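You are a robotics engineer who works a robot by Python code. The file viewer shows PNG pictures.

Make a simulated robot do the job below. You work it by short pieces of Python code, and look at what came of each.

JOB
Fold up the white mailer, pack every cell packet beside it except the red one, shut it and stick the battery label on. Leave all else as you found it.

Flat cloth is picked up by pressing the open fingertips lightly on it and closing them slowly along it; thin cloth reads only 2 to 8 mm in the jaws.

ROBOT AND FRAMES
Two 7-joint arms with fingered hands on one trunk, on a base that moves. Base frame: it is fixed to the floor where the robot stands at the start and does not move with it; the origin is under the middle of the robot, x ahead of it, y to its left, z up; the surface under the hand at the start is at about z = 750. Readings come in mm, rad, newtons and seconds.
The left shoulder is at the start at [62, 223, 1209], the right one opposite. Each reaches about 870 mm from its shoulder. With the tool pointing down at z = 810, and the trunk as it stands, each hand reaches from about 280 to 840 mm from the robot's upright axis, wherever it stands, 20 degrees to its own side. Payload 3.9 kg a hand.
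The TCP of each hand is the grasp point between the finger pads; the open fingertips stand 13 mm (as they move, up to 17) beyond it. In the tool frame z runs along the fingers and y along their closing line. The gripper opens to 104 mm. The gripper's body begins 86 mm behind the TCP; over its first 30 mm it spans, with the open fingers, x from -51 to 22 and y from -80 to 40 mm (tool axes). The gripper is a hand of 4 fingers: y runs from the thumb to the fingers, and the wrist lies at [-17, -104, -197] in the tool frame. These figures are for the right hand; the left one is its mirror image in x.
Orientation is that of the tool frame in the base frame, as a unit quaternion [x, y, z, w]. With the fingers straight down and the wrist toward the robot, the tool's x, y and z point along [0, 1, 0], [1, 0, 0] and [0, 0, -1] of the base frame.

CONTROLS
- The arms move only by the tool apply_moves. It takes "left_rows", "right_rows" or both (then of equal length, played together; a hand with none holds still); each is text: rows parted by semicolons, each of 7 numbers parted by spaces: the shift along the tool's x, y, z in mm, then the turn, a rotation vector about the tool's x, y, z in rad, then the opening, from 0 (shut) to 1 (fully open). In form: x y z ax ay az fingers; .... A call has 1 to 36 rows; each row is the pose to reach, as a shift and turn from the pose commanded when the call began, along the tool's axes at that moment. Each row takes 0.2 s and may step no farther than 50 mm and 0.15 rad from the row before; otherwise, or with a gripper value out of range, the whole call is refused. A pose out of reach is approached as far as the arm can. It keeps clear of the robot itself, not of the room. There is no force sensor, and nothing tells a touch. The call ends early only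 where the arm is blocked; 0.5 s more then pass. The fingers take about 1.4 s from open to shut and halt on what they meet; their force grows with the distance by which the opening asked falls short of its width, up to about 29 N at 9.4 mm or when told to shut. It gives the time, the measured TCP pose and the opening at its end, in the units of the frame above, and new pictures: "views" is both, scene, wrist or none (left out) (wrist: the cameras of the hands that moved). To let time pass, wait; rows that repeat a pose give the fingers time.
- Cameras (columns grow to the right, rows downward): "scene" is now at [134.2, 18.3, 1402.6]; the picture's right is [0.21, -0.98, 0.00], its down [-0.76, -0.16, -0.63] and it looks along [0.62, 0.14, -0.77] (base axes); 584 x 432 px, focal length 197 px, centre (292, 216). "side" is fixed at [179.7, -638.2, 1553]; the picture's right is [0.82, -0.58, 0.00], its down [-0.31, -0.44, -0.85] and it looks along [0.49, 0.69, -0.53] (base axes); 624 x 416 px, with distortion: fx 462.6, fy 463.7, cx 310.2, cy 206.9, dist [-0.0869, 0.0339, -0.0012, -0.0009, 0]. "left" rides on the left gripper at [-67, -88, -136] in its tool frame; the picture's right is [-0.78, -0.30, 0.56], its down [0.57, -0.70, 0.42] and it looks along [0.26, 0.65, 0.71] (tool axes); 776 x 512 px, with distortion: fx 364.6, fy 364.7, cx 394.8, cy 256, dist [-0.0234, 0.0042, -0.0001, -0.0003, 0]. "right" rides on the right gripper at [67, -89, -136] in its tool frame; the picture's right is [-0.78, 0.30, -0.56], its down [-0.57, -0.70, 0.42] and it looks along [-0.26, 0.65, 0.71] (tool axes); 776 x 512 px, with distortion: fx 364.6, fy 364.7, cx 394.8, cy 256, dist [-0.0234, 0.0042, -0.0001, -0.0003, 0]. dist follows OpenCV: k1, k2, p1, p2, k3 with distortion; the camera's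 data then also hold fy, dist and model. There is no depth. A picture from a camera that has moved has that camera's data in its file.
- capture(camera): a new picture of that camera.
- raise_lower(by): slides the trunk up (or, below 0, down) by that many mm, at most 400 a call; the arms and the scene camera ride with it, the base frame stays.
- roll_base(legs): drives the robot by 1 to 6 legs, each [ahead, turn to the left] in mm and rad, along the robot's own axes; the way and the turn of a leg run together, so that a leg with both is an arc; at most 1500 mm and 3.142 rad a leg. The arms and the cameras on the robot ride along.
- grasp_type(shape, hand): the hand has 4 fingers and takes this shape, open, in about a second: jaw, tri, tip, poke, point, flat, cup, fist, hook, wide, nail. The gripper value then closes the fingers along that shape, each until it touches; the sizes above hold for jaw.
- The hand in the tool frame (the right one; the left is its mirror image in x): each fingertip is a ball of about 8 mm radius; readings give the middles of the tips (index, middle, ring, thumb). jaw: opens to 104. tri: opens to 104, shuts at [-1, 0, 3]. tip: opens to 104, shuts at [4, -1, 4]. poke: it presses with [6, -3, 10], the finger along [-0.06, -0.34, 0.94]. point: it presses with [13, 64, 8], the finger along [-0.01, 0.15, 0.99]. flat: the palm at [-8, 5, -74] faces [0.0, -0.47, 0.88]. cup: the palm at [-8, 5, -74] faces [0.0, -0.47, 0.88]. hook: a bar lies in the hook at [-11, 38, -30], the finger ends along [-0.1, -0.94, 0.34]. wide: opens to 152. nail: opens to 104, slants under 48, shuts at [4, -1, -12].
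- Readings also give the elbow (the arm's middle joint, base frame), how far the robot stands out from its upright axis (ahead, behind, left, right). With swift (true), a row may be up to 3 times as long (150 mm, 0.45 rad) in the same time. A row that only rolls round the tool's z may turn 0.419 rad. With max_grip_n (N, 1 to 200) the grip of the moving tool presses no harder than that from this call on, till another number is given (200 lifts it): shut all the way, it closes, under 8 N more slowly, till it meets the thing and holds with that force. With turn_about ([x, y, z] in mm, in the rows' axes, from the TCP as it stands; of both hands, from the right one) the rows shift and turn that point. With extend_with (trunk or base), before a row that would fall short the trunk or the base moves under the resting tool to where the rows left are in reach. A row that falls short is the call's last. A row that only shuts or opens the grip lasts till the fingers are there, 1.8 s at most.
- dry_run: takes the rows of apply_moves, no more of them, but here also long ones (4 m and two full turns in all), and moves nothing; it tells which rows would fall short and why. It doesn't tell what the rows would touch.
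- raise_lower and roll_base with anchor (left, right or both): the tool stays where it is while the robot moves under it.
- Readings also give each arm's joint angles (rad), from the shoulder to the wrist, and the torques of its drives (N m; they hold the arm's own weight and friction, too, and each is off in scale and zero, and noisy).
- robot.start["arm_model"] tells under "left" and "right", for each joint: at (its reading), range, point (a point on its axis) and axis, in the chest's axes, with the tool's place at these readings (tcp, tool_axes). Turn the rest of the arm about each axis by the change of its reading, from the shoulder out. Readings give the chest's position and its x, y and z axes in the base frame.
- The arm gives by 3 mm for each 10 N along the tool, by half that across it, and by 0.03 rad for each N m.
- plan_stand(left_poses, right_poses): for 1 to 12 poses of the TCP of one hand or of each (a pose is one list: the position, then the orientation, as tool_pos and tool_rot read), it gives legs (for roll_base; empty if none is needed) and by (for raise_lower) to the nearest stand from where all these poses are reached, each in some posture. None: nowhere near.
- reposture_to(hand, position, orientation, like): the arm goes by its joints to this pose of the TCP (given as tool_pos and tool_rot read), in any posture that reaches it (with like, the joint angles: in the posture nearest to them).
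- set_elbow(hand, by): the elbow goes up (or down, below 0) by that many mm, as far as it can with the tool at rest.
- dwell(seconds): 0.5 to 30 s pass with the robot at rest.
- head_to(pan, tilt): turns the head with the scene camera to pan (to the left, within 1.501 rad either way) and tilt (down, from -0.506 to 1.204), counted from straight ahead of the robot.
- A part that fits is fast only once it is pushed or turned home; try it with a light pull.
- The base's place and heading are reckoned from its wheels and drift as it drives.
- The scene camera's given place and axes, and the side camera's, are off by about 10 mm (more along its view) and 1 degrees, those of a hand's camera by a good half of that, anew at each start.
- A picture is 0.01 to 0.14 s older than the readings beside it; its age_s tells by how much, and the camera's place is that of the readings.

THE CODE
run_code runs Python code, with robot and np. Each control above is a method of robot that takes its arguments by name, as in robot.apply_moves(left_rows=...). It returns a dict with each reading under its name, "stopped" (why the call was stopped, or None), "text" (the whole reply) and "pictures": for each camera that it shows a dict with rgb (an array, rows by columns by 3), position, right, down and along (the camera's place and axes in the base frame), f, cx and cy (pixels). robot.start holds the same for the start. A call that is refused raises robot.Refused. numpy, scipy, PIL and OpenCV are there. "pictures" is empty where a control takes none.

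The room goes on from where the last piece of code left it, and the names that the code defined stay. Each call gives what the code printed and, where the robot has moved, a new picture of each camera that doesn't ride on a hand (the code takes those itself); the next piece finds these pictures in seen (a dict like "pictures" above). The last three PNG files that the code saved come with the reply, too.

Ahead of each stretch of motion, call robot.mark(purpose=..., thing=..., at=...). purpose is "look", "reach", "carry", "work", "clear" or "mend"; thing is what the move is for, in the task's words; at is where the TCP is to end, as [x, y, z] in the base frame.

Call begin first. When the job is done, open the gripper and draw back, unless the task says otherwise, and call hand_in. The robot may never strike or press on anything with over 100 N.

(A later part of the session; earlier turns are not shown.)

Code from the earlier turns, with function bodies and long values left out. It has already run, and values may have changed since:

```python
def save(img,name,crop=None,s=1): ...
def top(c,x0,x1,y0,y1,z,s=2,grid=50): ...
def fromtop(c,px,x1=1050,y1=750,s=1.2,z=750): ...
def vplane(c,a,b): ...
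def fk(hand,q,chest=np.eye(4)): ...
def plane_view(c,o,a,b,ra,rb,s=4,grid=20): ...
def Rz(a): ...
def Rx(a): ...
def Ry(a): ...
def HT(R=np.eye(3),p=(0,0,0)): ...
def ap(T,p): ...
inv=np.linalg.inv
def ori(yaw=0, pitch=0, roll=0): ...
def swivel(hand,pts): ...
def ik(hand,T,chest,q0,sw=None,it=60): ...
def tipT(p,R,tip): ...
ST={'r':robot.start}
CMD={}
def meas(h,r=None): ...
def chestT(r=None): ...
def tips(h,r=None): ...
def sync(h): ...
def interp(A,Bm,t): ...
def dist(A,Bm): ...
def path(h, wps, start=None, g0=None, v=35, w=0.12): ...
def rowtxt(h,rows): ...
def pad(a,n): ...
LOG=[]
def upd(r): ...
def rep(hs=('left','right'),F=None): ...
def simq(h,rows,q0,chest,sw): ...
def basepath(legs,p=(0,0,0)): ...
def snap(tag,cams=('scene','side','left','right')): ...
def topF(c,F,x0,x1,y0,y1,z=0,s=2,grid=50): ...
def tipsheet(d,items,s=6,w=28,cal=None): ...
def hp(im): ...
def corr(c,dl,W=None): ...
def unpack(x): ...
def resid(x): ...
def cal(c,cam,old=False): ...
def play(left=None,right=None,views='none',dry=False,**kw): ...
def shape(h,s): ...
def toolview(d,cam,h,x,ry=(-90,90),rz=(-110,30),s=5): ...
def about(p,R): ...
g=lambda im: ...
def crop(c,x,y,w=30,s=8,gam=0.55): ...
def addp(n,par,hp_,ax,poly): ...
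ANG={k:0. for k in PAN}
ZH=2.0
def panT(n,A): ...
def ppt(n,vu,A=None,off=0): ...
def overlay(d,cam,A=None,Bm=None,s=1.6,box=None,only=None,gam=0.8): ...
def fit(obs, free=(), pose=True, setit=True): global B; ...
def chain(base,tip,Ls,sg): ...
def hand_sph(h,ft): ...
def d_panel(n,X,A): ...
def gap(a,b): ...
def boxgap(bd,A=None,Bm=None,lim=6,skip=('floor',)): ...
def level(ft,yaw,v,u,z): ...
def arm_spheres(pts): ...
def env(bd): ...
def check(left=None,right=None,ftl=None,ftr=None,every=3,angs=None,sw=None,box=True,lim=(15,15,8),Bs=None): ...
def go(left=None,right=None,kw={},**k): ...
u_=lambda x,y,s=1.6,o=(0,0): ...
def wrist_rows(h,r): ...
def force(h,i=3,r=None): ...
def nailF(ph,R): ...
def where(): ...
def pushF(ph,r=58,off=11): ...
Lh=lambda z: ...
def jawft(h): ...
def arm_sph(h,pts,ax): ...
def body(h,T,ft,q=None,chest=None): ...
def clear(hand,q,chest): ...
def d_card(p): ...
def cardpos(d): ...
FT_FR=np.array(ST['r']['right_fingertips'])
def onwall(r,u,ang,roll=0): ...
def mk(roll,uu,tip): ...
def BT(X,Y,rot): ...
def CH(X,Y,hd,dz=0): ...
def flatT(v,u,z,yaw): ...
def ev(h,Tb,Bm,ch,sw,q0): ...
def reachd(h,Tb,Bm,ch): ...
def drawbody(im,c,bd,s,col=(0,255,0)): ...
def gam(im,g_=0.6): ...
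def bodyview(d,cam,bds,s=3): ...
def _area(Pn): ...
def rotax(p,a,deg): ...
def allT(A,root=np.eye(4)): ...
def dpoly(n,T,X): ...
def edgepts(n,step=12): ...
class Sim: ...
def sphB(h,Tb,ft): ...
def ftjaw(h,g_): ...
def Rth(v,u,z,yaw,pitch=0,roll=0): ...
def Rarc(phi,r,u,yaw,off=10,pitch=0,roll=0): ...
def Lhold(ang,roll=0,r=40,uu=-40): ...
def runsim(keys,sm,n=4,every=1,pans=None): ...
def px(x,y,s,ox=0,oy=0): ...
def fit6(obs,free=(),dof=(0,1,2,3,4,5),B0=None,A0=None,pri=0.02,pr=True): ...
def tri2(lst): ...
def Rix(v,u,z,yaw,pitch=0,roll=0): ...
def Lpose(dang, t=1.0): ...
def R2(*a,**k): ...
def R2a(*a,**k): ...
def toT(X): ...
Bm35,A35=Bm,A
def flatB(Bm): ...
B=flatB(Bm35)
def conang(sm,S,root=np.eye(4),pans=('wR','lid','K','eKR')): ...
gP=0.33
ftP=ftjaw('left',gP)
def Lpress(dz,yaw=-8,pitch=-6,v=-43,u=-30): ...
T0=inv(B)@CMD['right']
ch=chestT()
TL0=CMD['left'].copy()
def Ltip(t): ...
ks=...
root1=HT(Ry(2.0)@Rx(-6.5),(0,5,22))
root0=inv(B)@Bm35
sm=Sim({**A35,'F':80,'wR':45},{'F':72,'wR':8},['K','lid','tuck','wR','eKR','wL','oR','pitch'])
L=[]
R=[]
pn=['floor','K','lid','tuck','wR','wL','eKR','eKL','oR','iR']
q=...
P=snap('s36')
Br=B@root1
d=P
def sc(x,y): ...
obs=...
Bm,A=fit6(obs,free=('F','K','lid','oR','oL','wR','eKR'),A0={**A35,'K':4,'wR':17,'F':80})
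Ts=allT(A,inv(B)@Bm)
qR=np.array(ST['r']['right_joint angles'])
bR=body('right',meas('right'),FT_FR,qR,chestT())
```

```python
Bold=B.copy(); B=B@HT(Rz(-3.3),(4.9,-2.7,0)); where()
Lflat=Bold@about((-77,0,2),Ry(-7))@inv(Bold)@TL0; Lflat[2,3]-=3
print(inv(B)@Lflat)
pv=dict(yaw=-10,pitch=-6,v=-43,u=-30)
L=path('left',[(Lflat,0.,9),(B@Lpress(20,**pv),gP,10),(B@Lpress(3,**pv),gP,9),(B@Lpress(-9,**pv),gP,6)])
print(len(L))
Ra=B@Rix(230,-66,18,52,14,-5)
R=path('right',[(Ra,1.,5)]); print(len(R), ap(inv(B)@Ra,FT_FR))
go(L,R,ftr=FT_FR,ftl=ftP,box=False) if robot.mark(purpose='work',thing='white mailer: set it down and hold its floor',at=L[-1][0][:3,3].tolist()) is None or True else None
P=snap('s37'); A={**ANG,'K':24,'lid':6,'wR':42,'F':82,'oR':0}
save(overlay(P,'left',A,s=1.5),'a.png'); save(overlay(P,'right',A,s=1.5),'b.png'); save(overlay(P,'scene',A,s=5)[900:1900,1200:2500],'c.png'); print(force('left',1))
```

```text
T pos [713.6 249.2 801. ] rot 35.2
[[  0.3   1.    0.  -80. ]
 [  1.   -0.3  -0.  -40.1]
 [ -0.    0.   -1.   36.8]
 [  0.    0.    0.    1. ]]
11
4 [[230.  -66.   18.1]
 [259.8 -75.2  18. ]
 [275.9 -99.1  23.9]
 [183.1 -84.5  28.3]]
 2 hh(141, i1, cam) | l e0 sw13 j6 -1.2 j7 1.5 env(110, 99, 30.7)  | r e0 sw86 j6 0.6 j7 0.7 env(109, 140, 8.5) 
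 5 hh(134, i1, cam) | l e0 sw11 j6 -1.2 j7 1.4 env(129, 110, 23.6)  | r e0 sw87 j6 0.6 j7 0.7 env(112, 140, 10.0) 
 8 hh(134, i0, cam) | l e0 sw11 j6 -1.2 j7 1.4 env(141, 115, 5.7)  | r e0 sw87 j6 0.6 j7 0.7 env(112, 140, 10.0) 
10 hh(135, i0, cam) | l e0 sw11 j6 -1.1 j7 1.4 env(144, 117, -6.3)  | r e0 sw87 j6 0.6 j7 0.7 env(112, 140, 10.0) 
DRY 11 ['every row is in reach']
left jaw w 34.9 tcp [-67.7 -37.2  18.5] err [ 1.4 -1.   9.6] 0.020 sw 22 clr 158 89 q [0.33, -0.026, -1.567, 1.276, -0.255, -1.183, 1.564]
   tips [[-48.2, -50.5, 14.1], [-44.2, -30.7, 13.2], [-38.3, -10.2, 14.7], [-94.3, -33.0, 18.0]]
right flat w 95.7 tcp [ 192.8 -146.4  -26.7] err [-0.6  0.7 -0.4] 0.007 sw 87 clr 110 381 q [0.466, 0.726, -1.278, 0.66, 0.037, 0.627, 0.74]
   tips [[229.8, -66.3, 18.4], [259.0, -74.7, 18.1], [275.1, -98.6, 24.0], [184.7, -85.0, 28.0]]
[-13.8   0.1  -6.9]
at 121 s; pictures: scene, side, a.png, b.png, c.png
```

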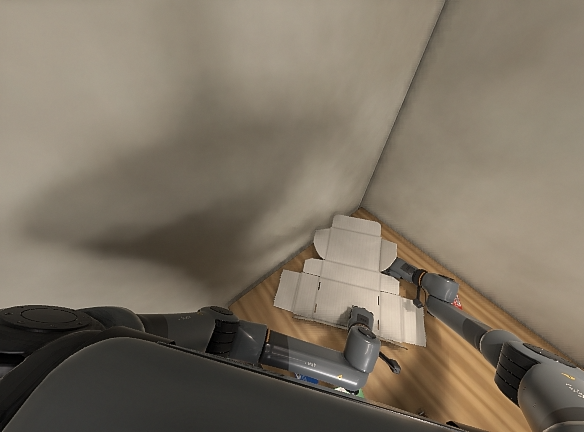

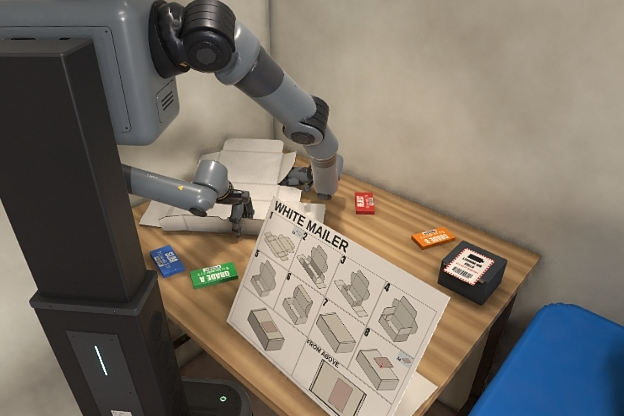

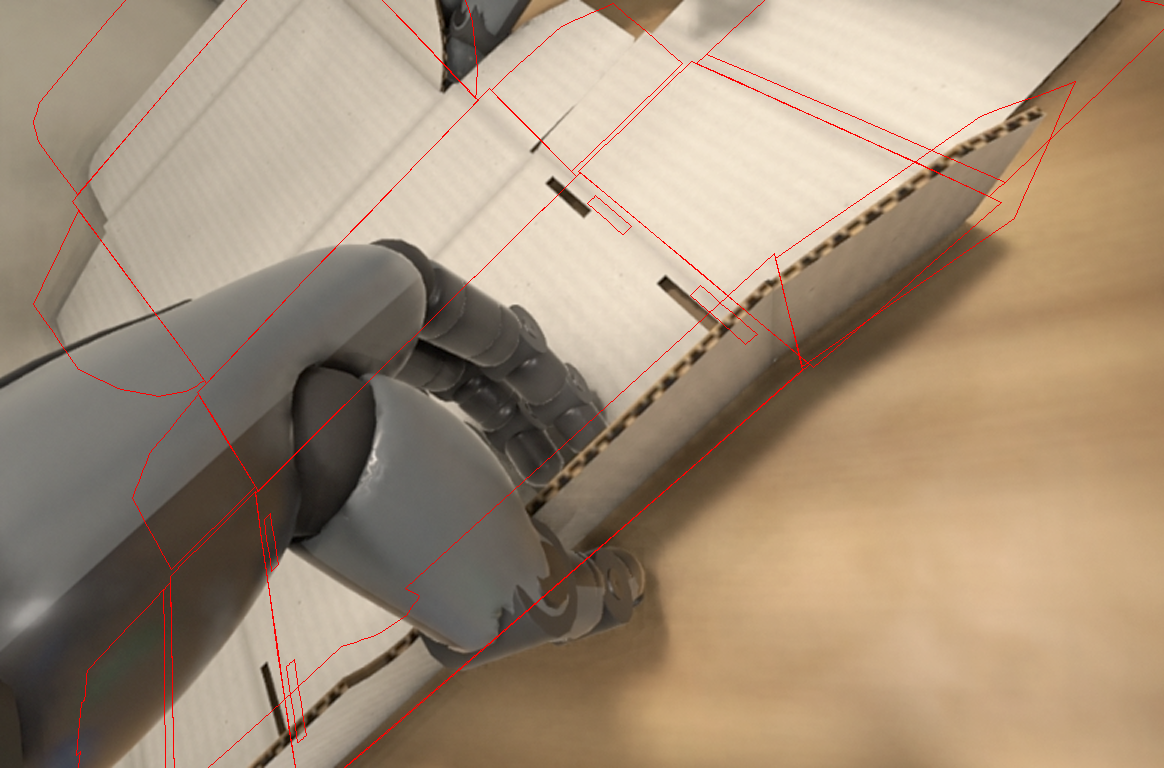

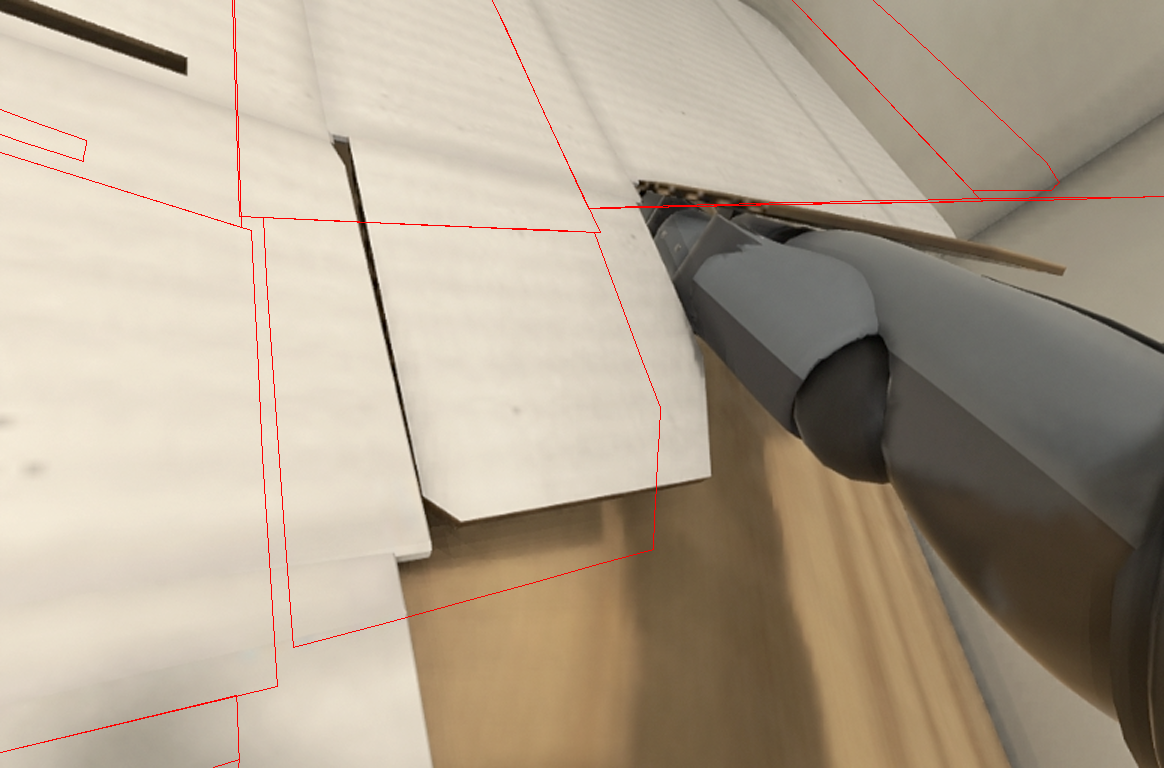

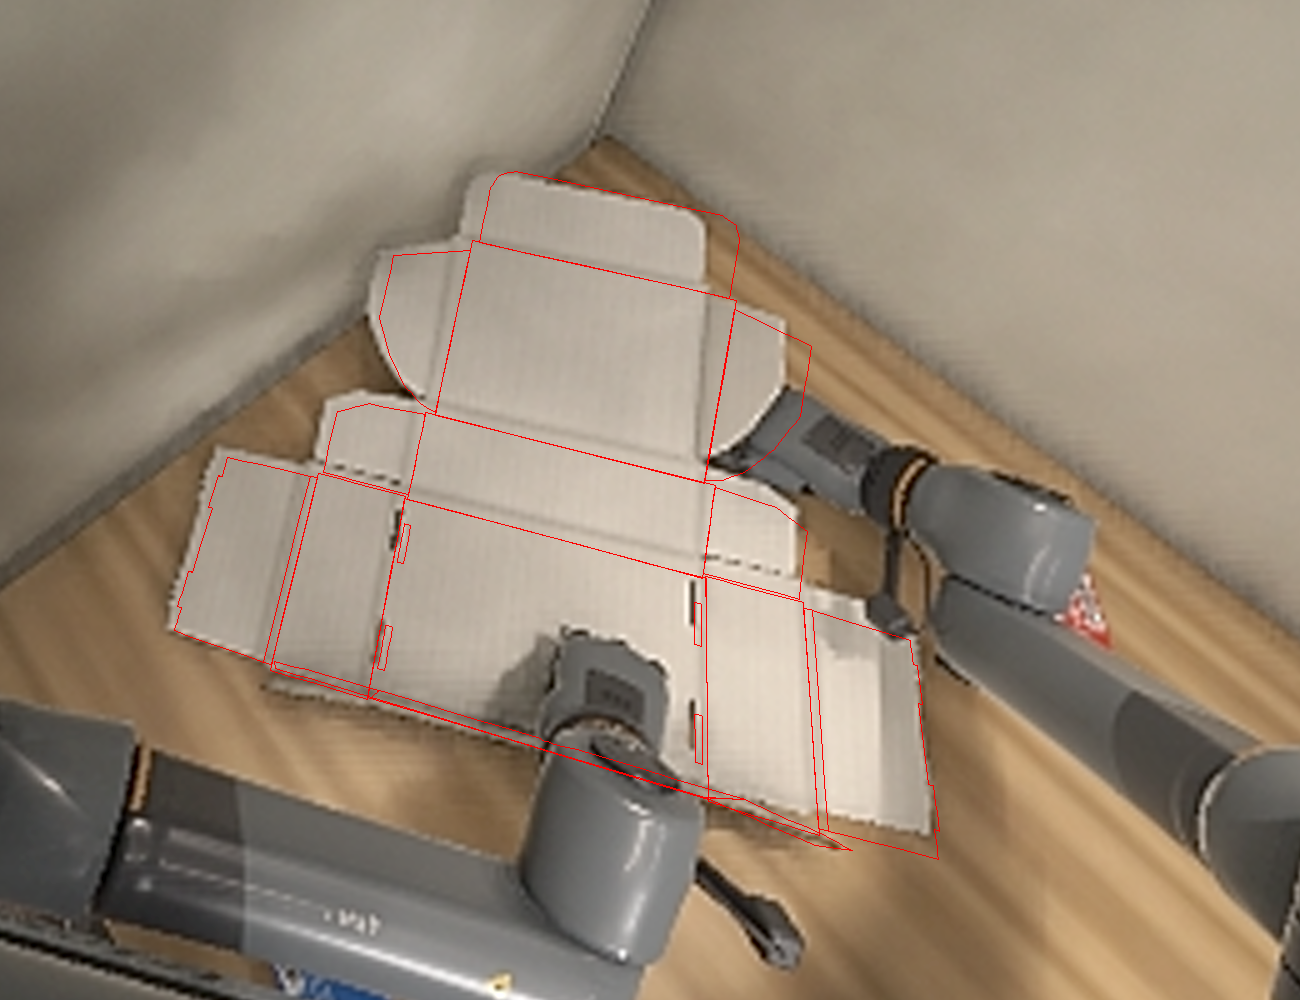

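```python
d=P
obs=[(d,'right','eKR',(129,-186.5),px(710,477,1.5)),(d,'right','lid',(148,-107.5),px(638,182,1.5)),(d,'right','oR',(77,-190),px(431,548,1.5)),(d,'right','K',(79,-115.5),px(349,140,1.5)),(d,'right','floor',(55,-112),px(187,66,1.5)),(d,'right','wR',(267,-169),px(1064,270,1.5)),
(d,'left','F',(-146.5,-115.5),px(768,282,1.5)),(d,'left','floor',(55,-112),px(550,180,1.5)),(d,'left','floor',(24,-112),px(588,214,1.5)),(d,'left','floor',(-24,-112),px(661,280,1.5)),(d,'left','lid',(148,-107.5),px(445,90,1.5)),(d,'left','floor',(-24,112),px(265,664,1.5)),(d,'left','lid',(286,107.5),px(104,228,1.5)),
(d,'scene','iL',(70,265.5),sc(218,447)),(d,'scene','iL',(-70,265.5),sc(166,628)),(d,'scene','iR',(-70,-265.5),sc(933,833)),(d,'scene','wR',(267,-169),sc(783,319)),(d,'scene','floor',(39.5,112),sc(396,529)),(d,'scene','floor',(-39.5,112),sc(378,640)),(d,'scene','floor',(-39.5,-112),sc(693,724)),(d,'scene','floor',(39.5,-112),sc(692,602)),(d,'scene','wL',(267,169),sc(379,249))]
Bm,A=fit6(obs,free=('F','K','lid','oR','oL','wR','eKR'),A0={**ANG,'K':20,'wR':35,'F':80})
Bm37,A37=Bm,A
Ts=allT(A,inv(B)@Bm)
for n,vu in [('wR',(267,-169)),('lid',(213,-107.5)),('eKR',(129,-186.5)),('floor',(-75.5,-118)),('floor',(-75.5,118)),('floor',(75.5,118)),('floor',(75.5,-118)),('wL',(267,169))]:
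    print(n,vu,ap(Ts[n],np.array([[*vu,ZH]]))[0])
print(ap(inv(Bm)@meas('right'),FT_FR)); print(ap(inv(Bm)@meas('left'),np.array(ST['r']['left_fingertips'])))
print(ST['r']['left_joint torques'],LOG[-2]['left_joint torques'],ST['r']['left_fingertips'])
```

```text
pose [ 6.8  6.5  9.7  0.3 -6.8  1.3] {'F': 79.1, 'K': 8.6, 'lid': 1.4, 'oR': 0.9, 'oL': -1.3, 'wR': 35.4, 'eKR': -2.0} res [-0.6 -1.  -1.7 -0.9 -1.  -1.3  2.6 -2.   0.2  1.9  2.6  1.2  1.1 -1.3  1.6  0.6  1.9  0.9  1.  -0.2 -0.3  1.5 -0.9 -1.2  2.2  1.6 -0.  -0.1  0.5 -0.2 -0.9  0.1  1.  -0.1  0.3  0.1  0.3 -0.6 -0.2
 -0.7  0.4  0.3  0.4 -0.4]
wR (267, -169) [ 258.7 -145.9  107.7]
lid (213, -107.5) [216.1 -96.4  58.2]
eKR (129, -186.5) [ 138.1 -177.1   31.5]
floor (-75.5, -118) [ -65.6 -113.2    2. ]
floor (-75.5, 118) [-71.1 122.7   3.3]
floor (75.5, 118) [ 78.8 126.1  21.3]
floor (75.5, -118) [  84.3 -109.8   20. ]
wL (267, 169) [261.3 181.1  75.4]
[[ 220.2  -77.   -17.6]
 [ 249.5  -87.   -21. ]
 [ 265.6 -111.3  -16.8]
 [ 174.3  -94.3   -2. ]]
[[ -55.4  -55.6   11.4]
 [ -51.1  -36.     9.9]
 [ -44.6  -15.6   10.5]
 [-100.3  -37.    20.7]]
[0.24, -2.68, -0.46, 1.28, 1.98, 0.44, -0.07] [3.82, -8.41, 1.51, 6.97, -1.51, 0.29, 0.03] [[-9.4, 21.9, 3.1], [10.8, 22.3, 2.8], [31.9, 24.2, -0.1], [-0.6, -26.8, 2.8]]
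at 121 s; pictures: none, as the robot has not moved
```

```python
B=B@HT(Rz(1.3),(7.3,6.5,0)); where()
ftLn=np.array(ST['r']['left_fingertips']); SL=sphB('left',inv(B)@meas('left'),ftLn); SL[:,2]-=0.3
T0=inv(B)@CMD['right']; print(ap(T0,FT_FR))
ks=[(T0,0),(Rarc(33,120,-72,56,pitch=11,roll=-3),2),(Rarc(60,118,-66,67,pitch=4),3),(Rarc(85,108,-62,75),3),(Rarc(105,76,-62,80,roll=-4),3),(Rarc(125,60,-62,80,pitch=-4,roll=-8),2),(Rarc(143,58,-62,80,pitch=-8,roll=-12),2)]
sm=Sim({**A37,'F':79,'pitch':6.8,'oR':0,'oL':0},{'F':72,'wR':8},['K','lid','tuck','wR','eKR','wL','pitch']); q=np.array(ST['r']['right_joint angles']); ch=chestT()
pn=['floor','K','lid','tuck','wR','wL','eKR','eKL']; R=[]
for a,b in zip(ks[:-1],ks[1:]):
    for i in range(1,b[1]+1):
        for t in (.25,.5,.75,1):
            T=interp(a[0],b[0],(i-1+t)/b[1]); S=np.vstack([sphB('right',T,FT_FR),SL]); sm.step(S,pans=pn)
        R.append((B@T,1.)); q,e=ik('right',B@T,ch,q); Ts=allT(sm.A); de,Le=dpoly('eKR',Ts['eKR'],S[30:58,:3]); j=np.argmin(de-S[30:58,3])
        print('th',S[39,:3].round(),f'e{e:.0f} k{q[3]:.2f} low{(S[:59,2]-S[:59,3]).min():.0f}','ear %.0f h%.0f'%((de-S[30:58,3])[j],Le[j,2]),sm.txt())
print(check(None,R,ftr=FT_FR,ftl=ftLn,box=False)); print(play(None,R,dry=True)['text'][:100])
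```

```text
T pos [715.8 258.7 801. ] rot 36.5
[[ 221.   -77.5   18.1]
 [ 250.5  -87.4   18. ]
 [ 266.1 -111.7   23.9]
 [ 173.6  -95.    28.3]]
th [178. -83.  44.] e0 k0.71 low23 ear 17 h-8 K=24 lid=8 tuck=-1 wR=37 eKR=-1 wL=-1 pitch=5 | floor<78@(-51,-36,+9) 1.3N; wR<43@(191,-144,-18) 0.9N
th [182. -72.  59.] e0 k0.77 low36 ear 28 h-17 K=30 lid=14 tuck=-1 wR=37 eKR=-1 wL=-0 pitch=5 | floor<78@(-52,-36,+9) 0.8N; wR<42@(205,-148,-18) 0.8N
th [169. -70.  72.] e0 k0.87 low46 ear 26 h-10 K=36 lid=18 tuck=-1 wR=36 eKR=-1 wL=-0 pitch=4 | floor<78@(-52,-36,+9) 0.3N; wR<42@(215,-145,-18) 0.8N
th [156. -68.  86.] e0 k0.96 low57 ear 34 h4 K=45 lid=25 tuck=-0 wR=32 eKR=-1 wL=-0 pitch=-0 | wR<42@(235,-141,-18) 0.6N
th [143. -66.  99.] e0 k1.03 low67 ear 40 h13 K=50 lid=27 tuck=-0 wR=27 eKR=-1 wL=-0 pitch=-0 | lid<34@(194,-111,-13) 0.1N; wR<41@(251,-156,-18) 0.5N
th [127. -65. 102.] e0 k1.10 low69 ear 36 h8 K=59 lid=24 tuck=-0 wR=20 eKR=-1 wL=-0 pitch=-0 | lid<34@(190,-110,-13) 0.2N; wR<34@(190,-105,-13) 0.4N
th [111. -63. 106.] e0 k1.16 low71 ear 34 h2 K=69 lid=20 tuck=-0 wR=9 eKR=-0 wL=-0 pitch=-0 | lid<39@(184,-63,-9) 0.8N; wR<40@(257,-169,-18) 0.0N
th [ 95. -62. 109.] e0 k1.22 low73 ear 34 h0 K=77 lid=22 tuck=0 wR=8 eKR=-0 wL=0 pitch=-0 | lid<39@(183,-62,-9) 0.8N
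th [ 85. -62.  99.] e0 k1.23 low64 ear 23 h-8 K=85 lid=18 tuck=0 wR=8 eKR=-0 wL=0 pitch=-0 | lid<39@(171,-62,-9) 0.9N
th [ 75. -62.  88.] e0 k1.23 low55 ear 16 h-14 K=94 lid=14 tuck=0 wR=8 eKR=0 wL=0 pitch=-0 | lid<39@(160,-62,-9) 1.0N
th [ 65. -62.  78.] e0 k1.23 low46 ear 13 h-18 K=104 lid=10 tuck=1 wR=8 eKR=0 wL=0 pitch=-0 | lid<39@(150,-62,-9) 1.2N
th [ 57. -62.  67.] e0 k1.28 low36 ear 12 h-20 K=113 lid=9 tuck=1 wR=8 eKR=1 wL=0 pitch=-0 | K<39@(143,-62,-9) 1.3N; lid<39@(141,-62,-9) 0.0N
th [ 49. -62.  57.] e0 k1.32 low25 ear 13 h-21 K=124 lid=10 tuck=0 wR=9 eKR=1 wL=1 pitch=-0 | K<39@(136,-62,-9) 1.5N; tuck<117@(395,3,+25) 0.0N
th [ 42. -62.  51.] e0 k1.37 low20 ear 14 h-22 K=133 lid=-2 tuck=-2 wR=8 eKR=1 wL=0 pitch=-0 | K<39@(134,-62,-9) 2.0N; tuck<114@(327,-7,+37) 0.1N
th [ 35. -62.  45.] e0 k1.42 low14 ear 15 h-22 K=142 lid=-18 tuck=1 wR=8 eKR=1 wL=0 pitch=-0 | K<39@(134,-62,-9) 3.1N; lid<113@(223,-10,+18) 0.6N
 2 hh(145, palm, cam) | r e0 sw100 j6 0.6 j7 1.0 env(165, 131, 46.2) 
 5 hh(147, m0, tT) | r e0 sw110 j6 0.6 j7 1.1 env(213, 144, 68.9) 
 8 hh(105, m0, tT) | r e0 sw113 j6 0.6 j7 1.1 env(221, 170, 64.0) 
11 hh(76, m0, tT) | r e0 sw113 j6 0.5 j7 1.0 env(212, 199, 35.8) 
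14 hh(54, m1, tT) | r e0 sw115 j6 0.2 j7 1.0 env(206, 243, 14.4) 
True
DRY 15 ['every row is in reach']
every row is in reach
right fingertips at the last pose, as now bent (base frame): [[724.0, 424.0, 8
at 121 s; pictures: scene, side
```

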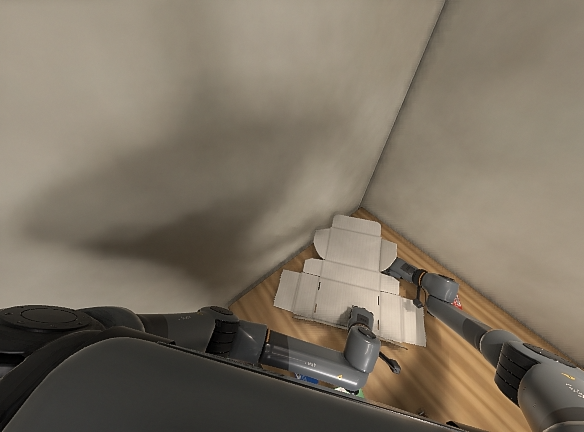

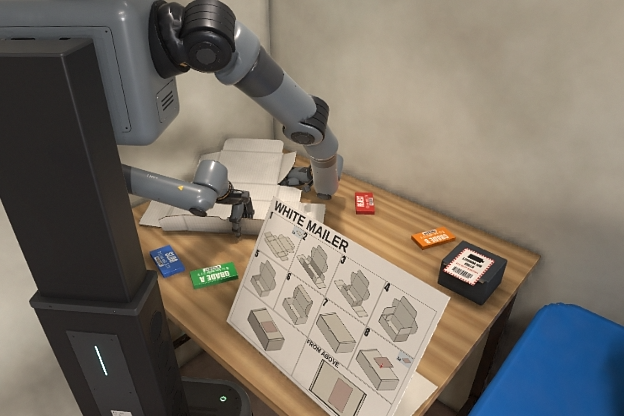

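```python
robot.mark(purpose='work',thing='back wall of the white mailer: fold it up and crease it',at=R[-1][0][:3,3].tolist())
play(None,R[:10]); Rrest=R[10:]; rep()
P=snap('s38'); A={**ANG,'K':94,'lid':14,'wR':8,'F':79,'oR':0}
save(overlay(P,'left',A,s=1.5),'a.png'); save(overlay(P,'right',A,s=1.5),'b.png'); save(overlay(P,'side',A,s=4)[200:1100,500:1600],'c.png')
```

```text
left jaw w 37.2 tcp [-78.2 -41.9  17.5] err [-0.8 -1.   8.6] 0.017 sw 22 clr 155 91 q [0.326, -0.028, -1.569, 1.274, -0.255, -1.187, 1.564]
   tips [[-52.2, -56.5, 10.9], [-50.9, -36.3, 10.8], [-48.3, -15.6, 13.8], [-104.7, -37.2, 17.1]]
right flat w 0.0 tcp [ 106.8 -126.1   45.6] err [-0.2 -0.7  1.7] 0.008 sw 112 clr 218 355 q [0.721, 1.124, -1.625, 1.244, -0.4, 0.567, 1.068]
   tips [[109.6, -28.8, 70.3], [139.4, -25.6, 64.7], [164.7, -39.0, 71.5], [79.0, -61.6, 91.0]]
at 123 s; pictures: scene, side, a.png, b.png, c.png
```

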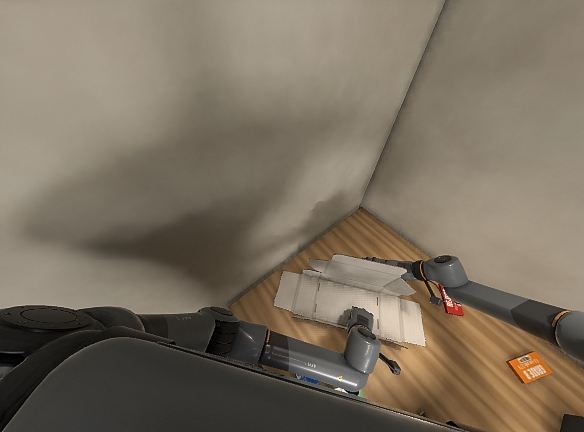

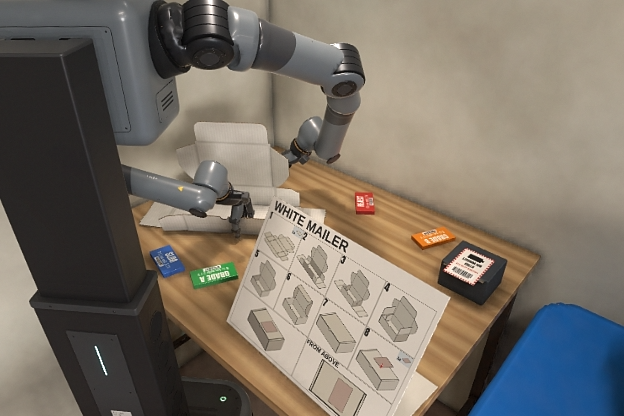

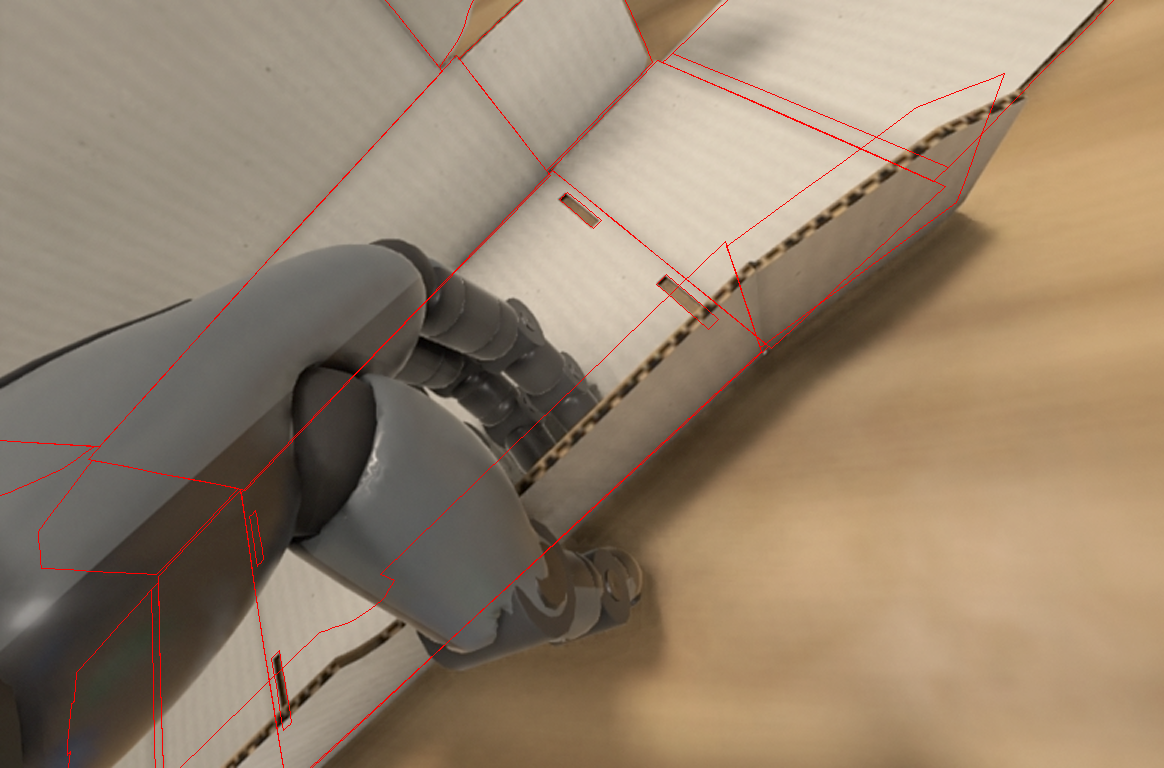

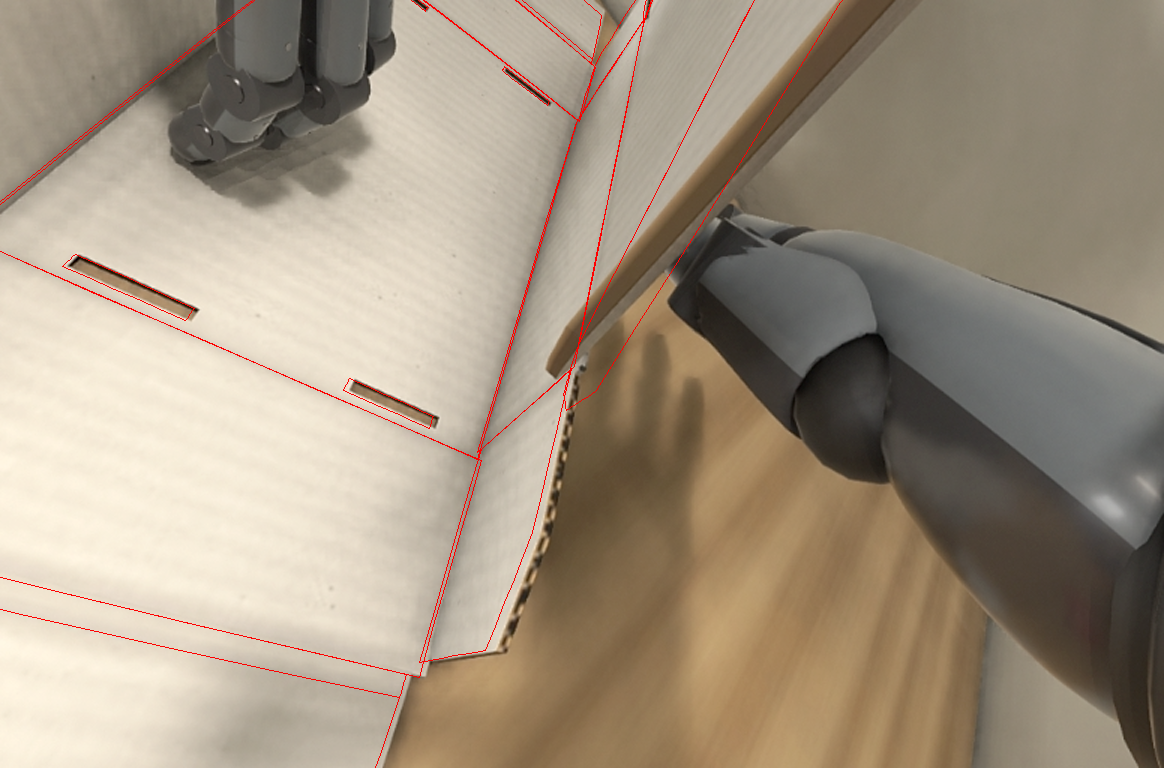

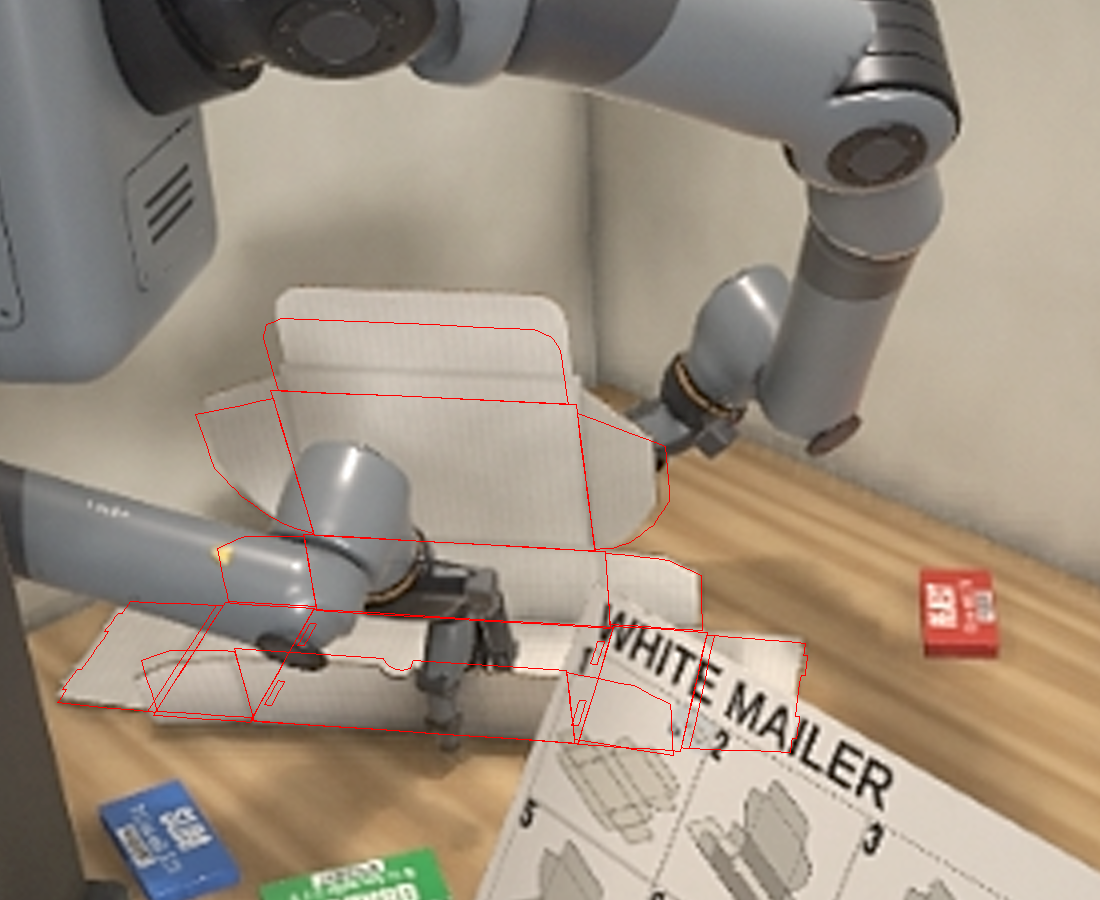

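```python
play(None,Rrest); rep()
P=snap('s39'); A={**ANG,'K':141,'lid':-18,'wR':20,'F':72,'oR':0}
save(overlay(P,'left',A,s=1.5),'a.png'); save(overlay(P,'right',A,s=1.5),'b.png'); save(overlay(P,'side',A,s=4)[200:1100,500:1600],'c.png')
```

```text
left jaw w 36.2 tcp [-77.3 -42.5  15.7] err [ 0.1 -1.5  6.8] 0.016 sw 22 clr 155 91 q [0.33, -0.031, -1.569, 1.269, -0.251, -1.187, 1.562]
   tips [[-56.1, -55.6, 11.0], [-51.3, -37.5, 9.9], [-47.3, -16.2, 12.1], [-103.8, -37.7, 15.3]]
right flat w 0.0 tcp [  73.7 -132.3   20.2] err [ 1.2 -1.1  4. ] 0.017 sw 114 clr 208 372 q [0.644, 1.182, -1.637, 1.422, -0.51, 0.257, 1.023]
   tips [[73.4, -32.3, 29.9], [103.7, -29.5, 27.6], [127.9, -41.2, 39.4], [42.3, -63.1, 50.8]]
at 125 s; pictures: scene, side, a.png, b.png, c.png
```

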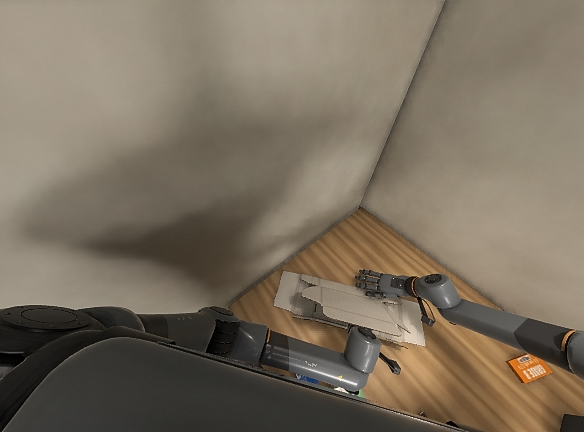

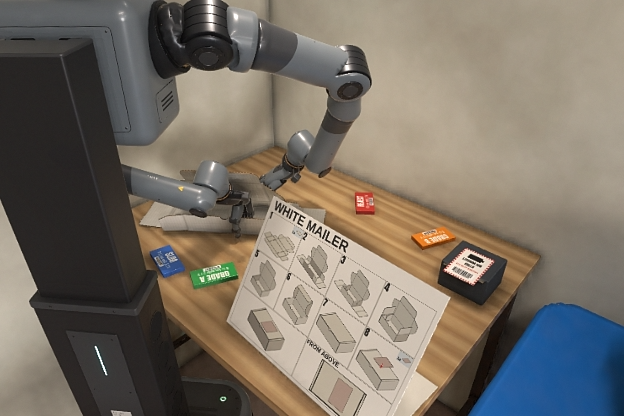

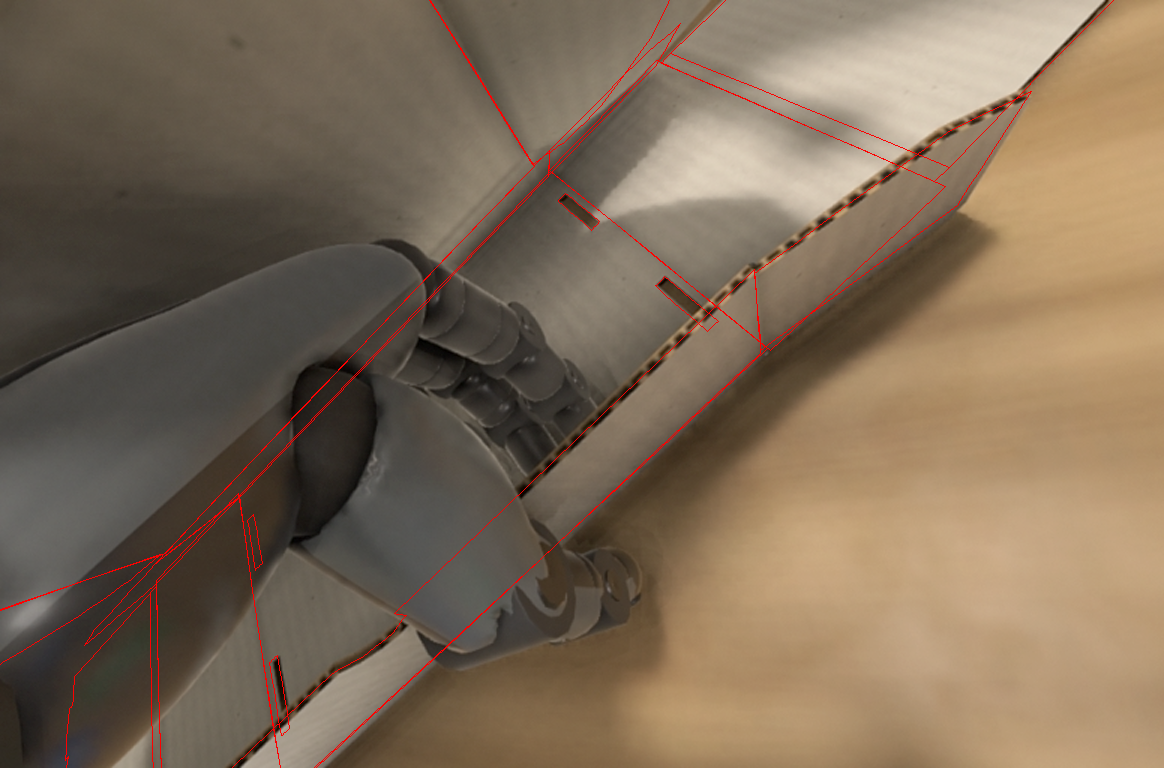

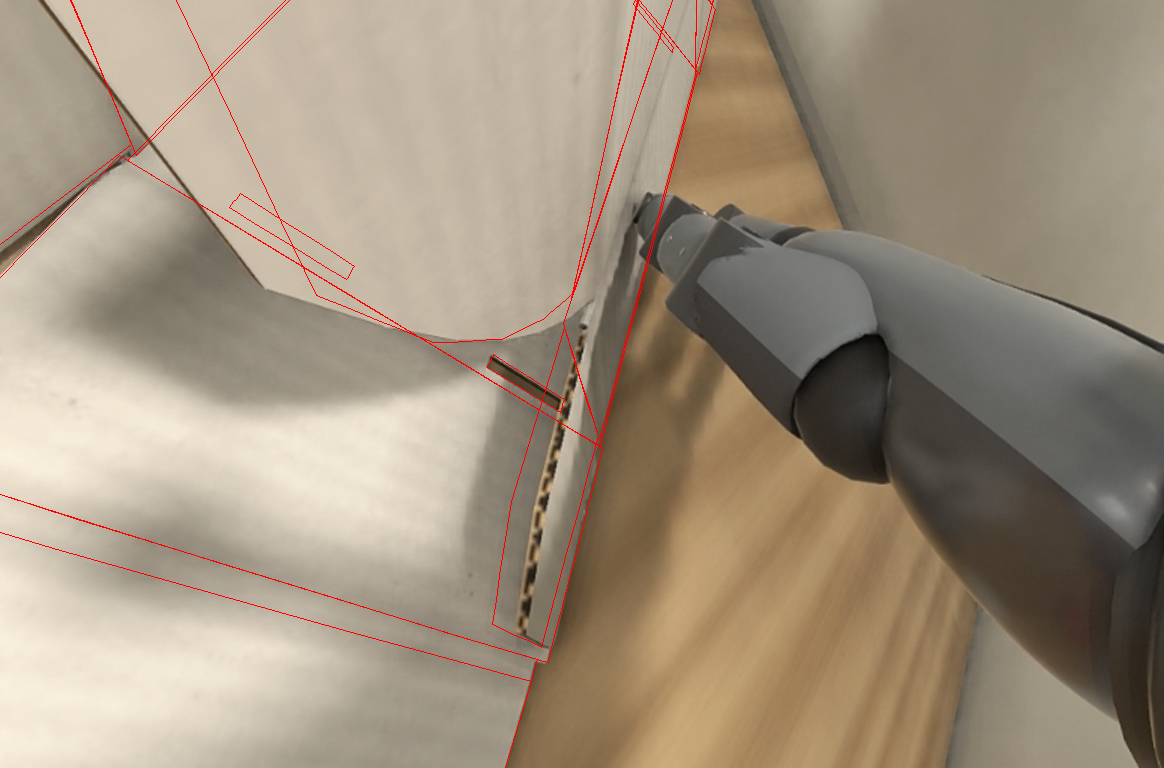

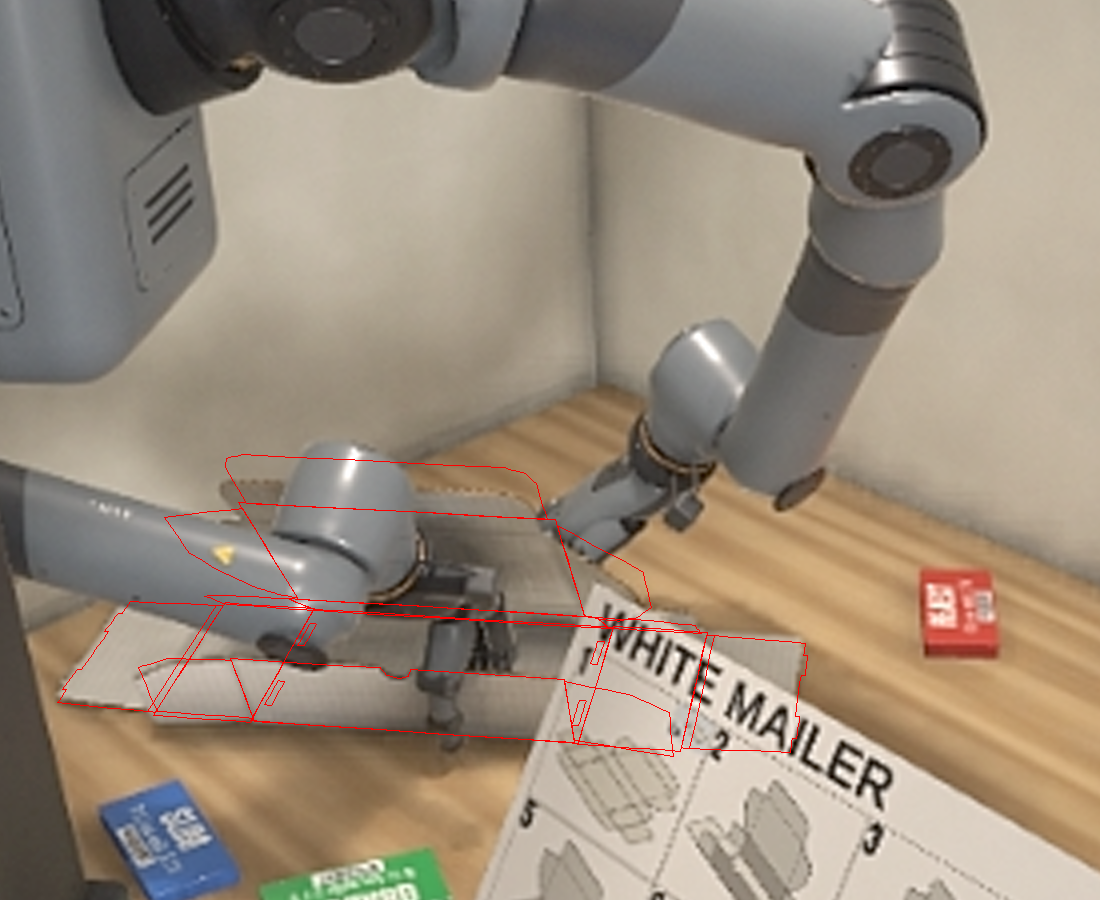

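```python
d=P
obs=[(d,'right','eKR',(129,-186.5),px(523,631,1.5)),(d,'right','K',(144.5,-115.5),px(586,320,1.5)),(d,'right','wR',(267,-169),px(40,0,1.5)),(d,'right','wR',(213,-169),px(264,289,1.5)),(d,'right','floor',(24,-112),px(490,360,1.5)),(d,'right','oR',(77,-190),px(549,655,1.5))]
obs=[o for i,o in enumerate(obs) if i!=2]
Bm,A=fit6(obs,free=('K','lid','wR'),dof=(0,1),A0={**ANG,'K':135,'lid':-8,'wR':20})
print(ST['r']['right_fingertips'],force('right',3))
for r in LOG[-3:]: print(r['right_joint torques'])
```

```text
pose [0.2 1.2 0.  0.  0.  0. ] {'K': 135.7, 'lid': 0.0, 'wR': 21.0} res [-3.9 -4.1  3.6  4.6  0.  -0.   0.7 -1.3 -0.9  1.8]
[[16.4, 95.8, -25.6], [-11.8, 105.1, -18.6], [-39.6, 97.3, -24.1], [36.7, 56.9, -46.3]] [-0.5  1.4  1.1]
[16.09, 4.95, 4.11, 0.33, 0.67, 0.78, 0.13]
[12.35, 5.65, 4.62, -0.34, 0.25, 0.52, -0.02]
[6.63, 4.76, 2.38, 0.3, -0.39, 0.35, -0.23]
at 125 s; pictures: none, as the robot has not moved
```

```python
T=B@HT(np.eye(3),(-6.5,0,-9))@inv(B)@CMD['right']
R=path('right',[(T,1.,5)]); R=R+[R[-1]]
go(None,R,ftr=FT_FR,ftl=ftLn,box=False)
P=snap('s40'); A={**ANG,'K':144,'lid':-12,'wR':20,'F':72,'oR':0}
save(overlay(P,'right',A,s=1.5),'b.png'); save(overlay(P,'side',A,s=4)[200:1100,500:1600],'c.png'); print(ST['r']['right_fingertips'],ST['r']['right_joint torques'])
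```

```text
2 hh(47, m1, tT) | r e0 sw114 j6 0.2 j7 1.0 env(199, 246, 5.4) 
 3 hh(47, m1, tT) | r e0 sw114 j6 0.2 j7 1.0 env(199, 246, 5.4) 
DRY 4 ['every row is in reach']
right flat w 0.0 tcp [  71.1 -130.7   15. ] err [5.1 0.6 7.8] 0.040 sw 113 clr 201 377 q [0.602, 1.175, -1.599, 1.41, -0.489, 0.272, 0.991]
   tips [[71.8, -30.9, 26.8], [102.1, -28.3, 24.5], [126.3, -40.5, 36.0], [40.2, -61.6, 48.2]]
[[16.4, 95.8, -25.6], [-11.8, 105.1, -18.6], [-39.6, 97.3, -24.1], [36.7, 56.9, -47.4]] [0.93, 2.18, -0.9, 0.9, -1.58, 0.74, -0.37]
at 126 s; pictures: scene, side, b.png, c.png
```

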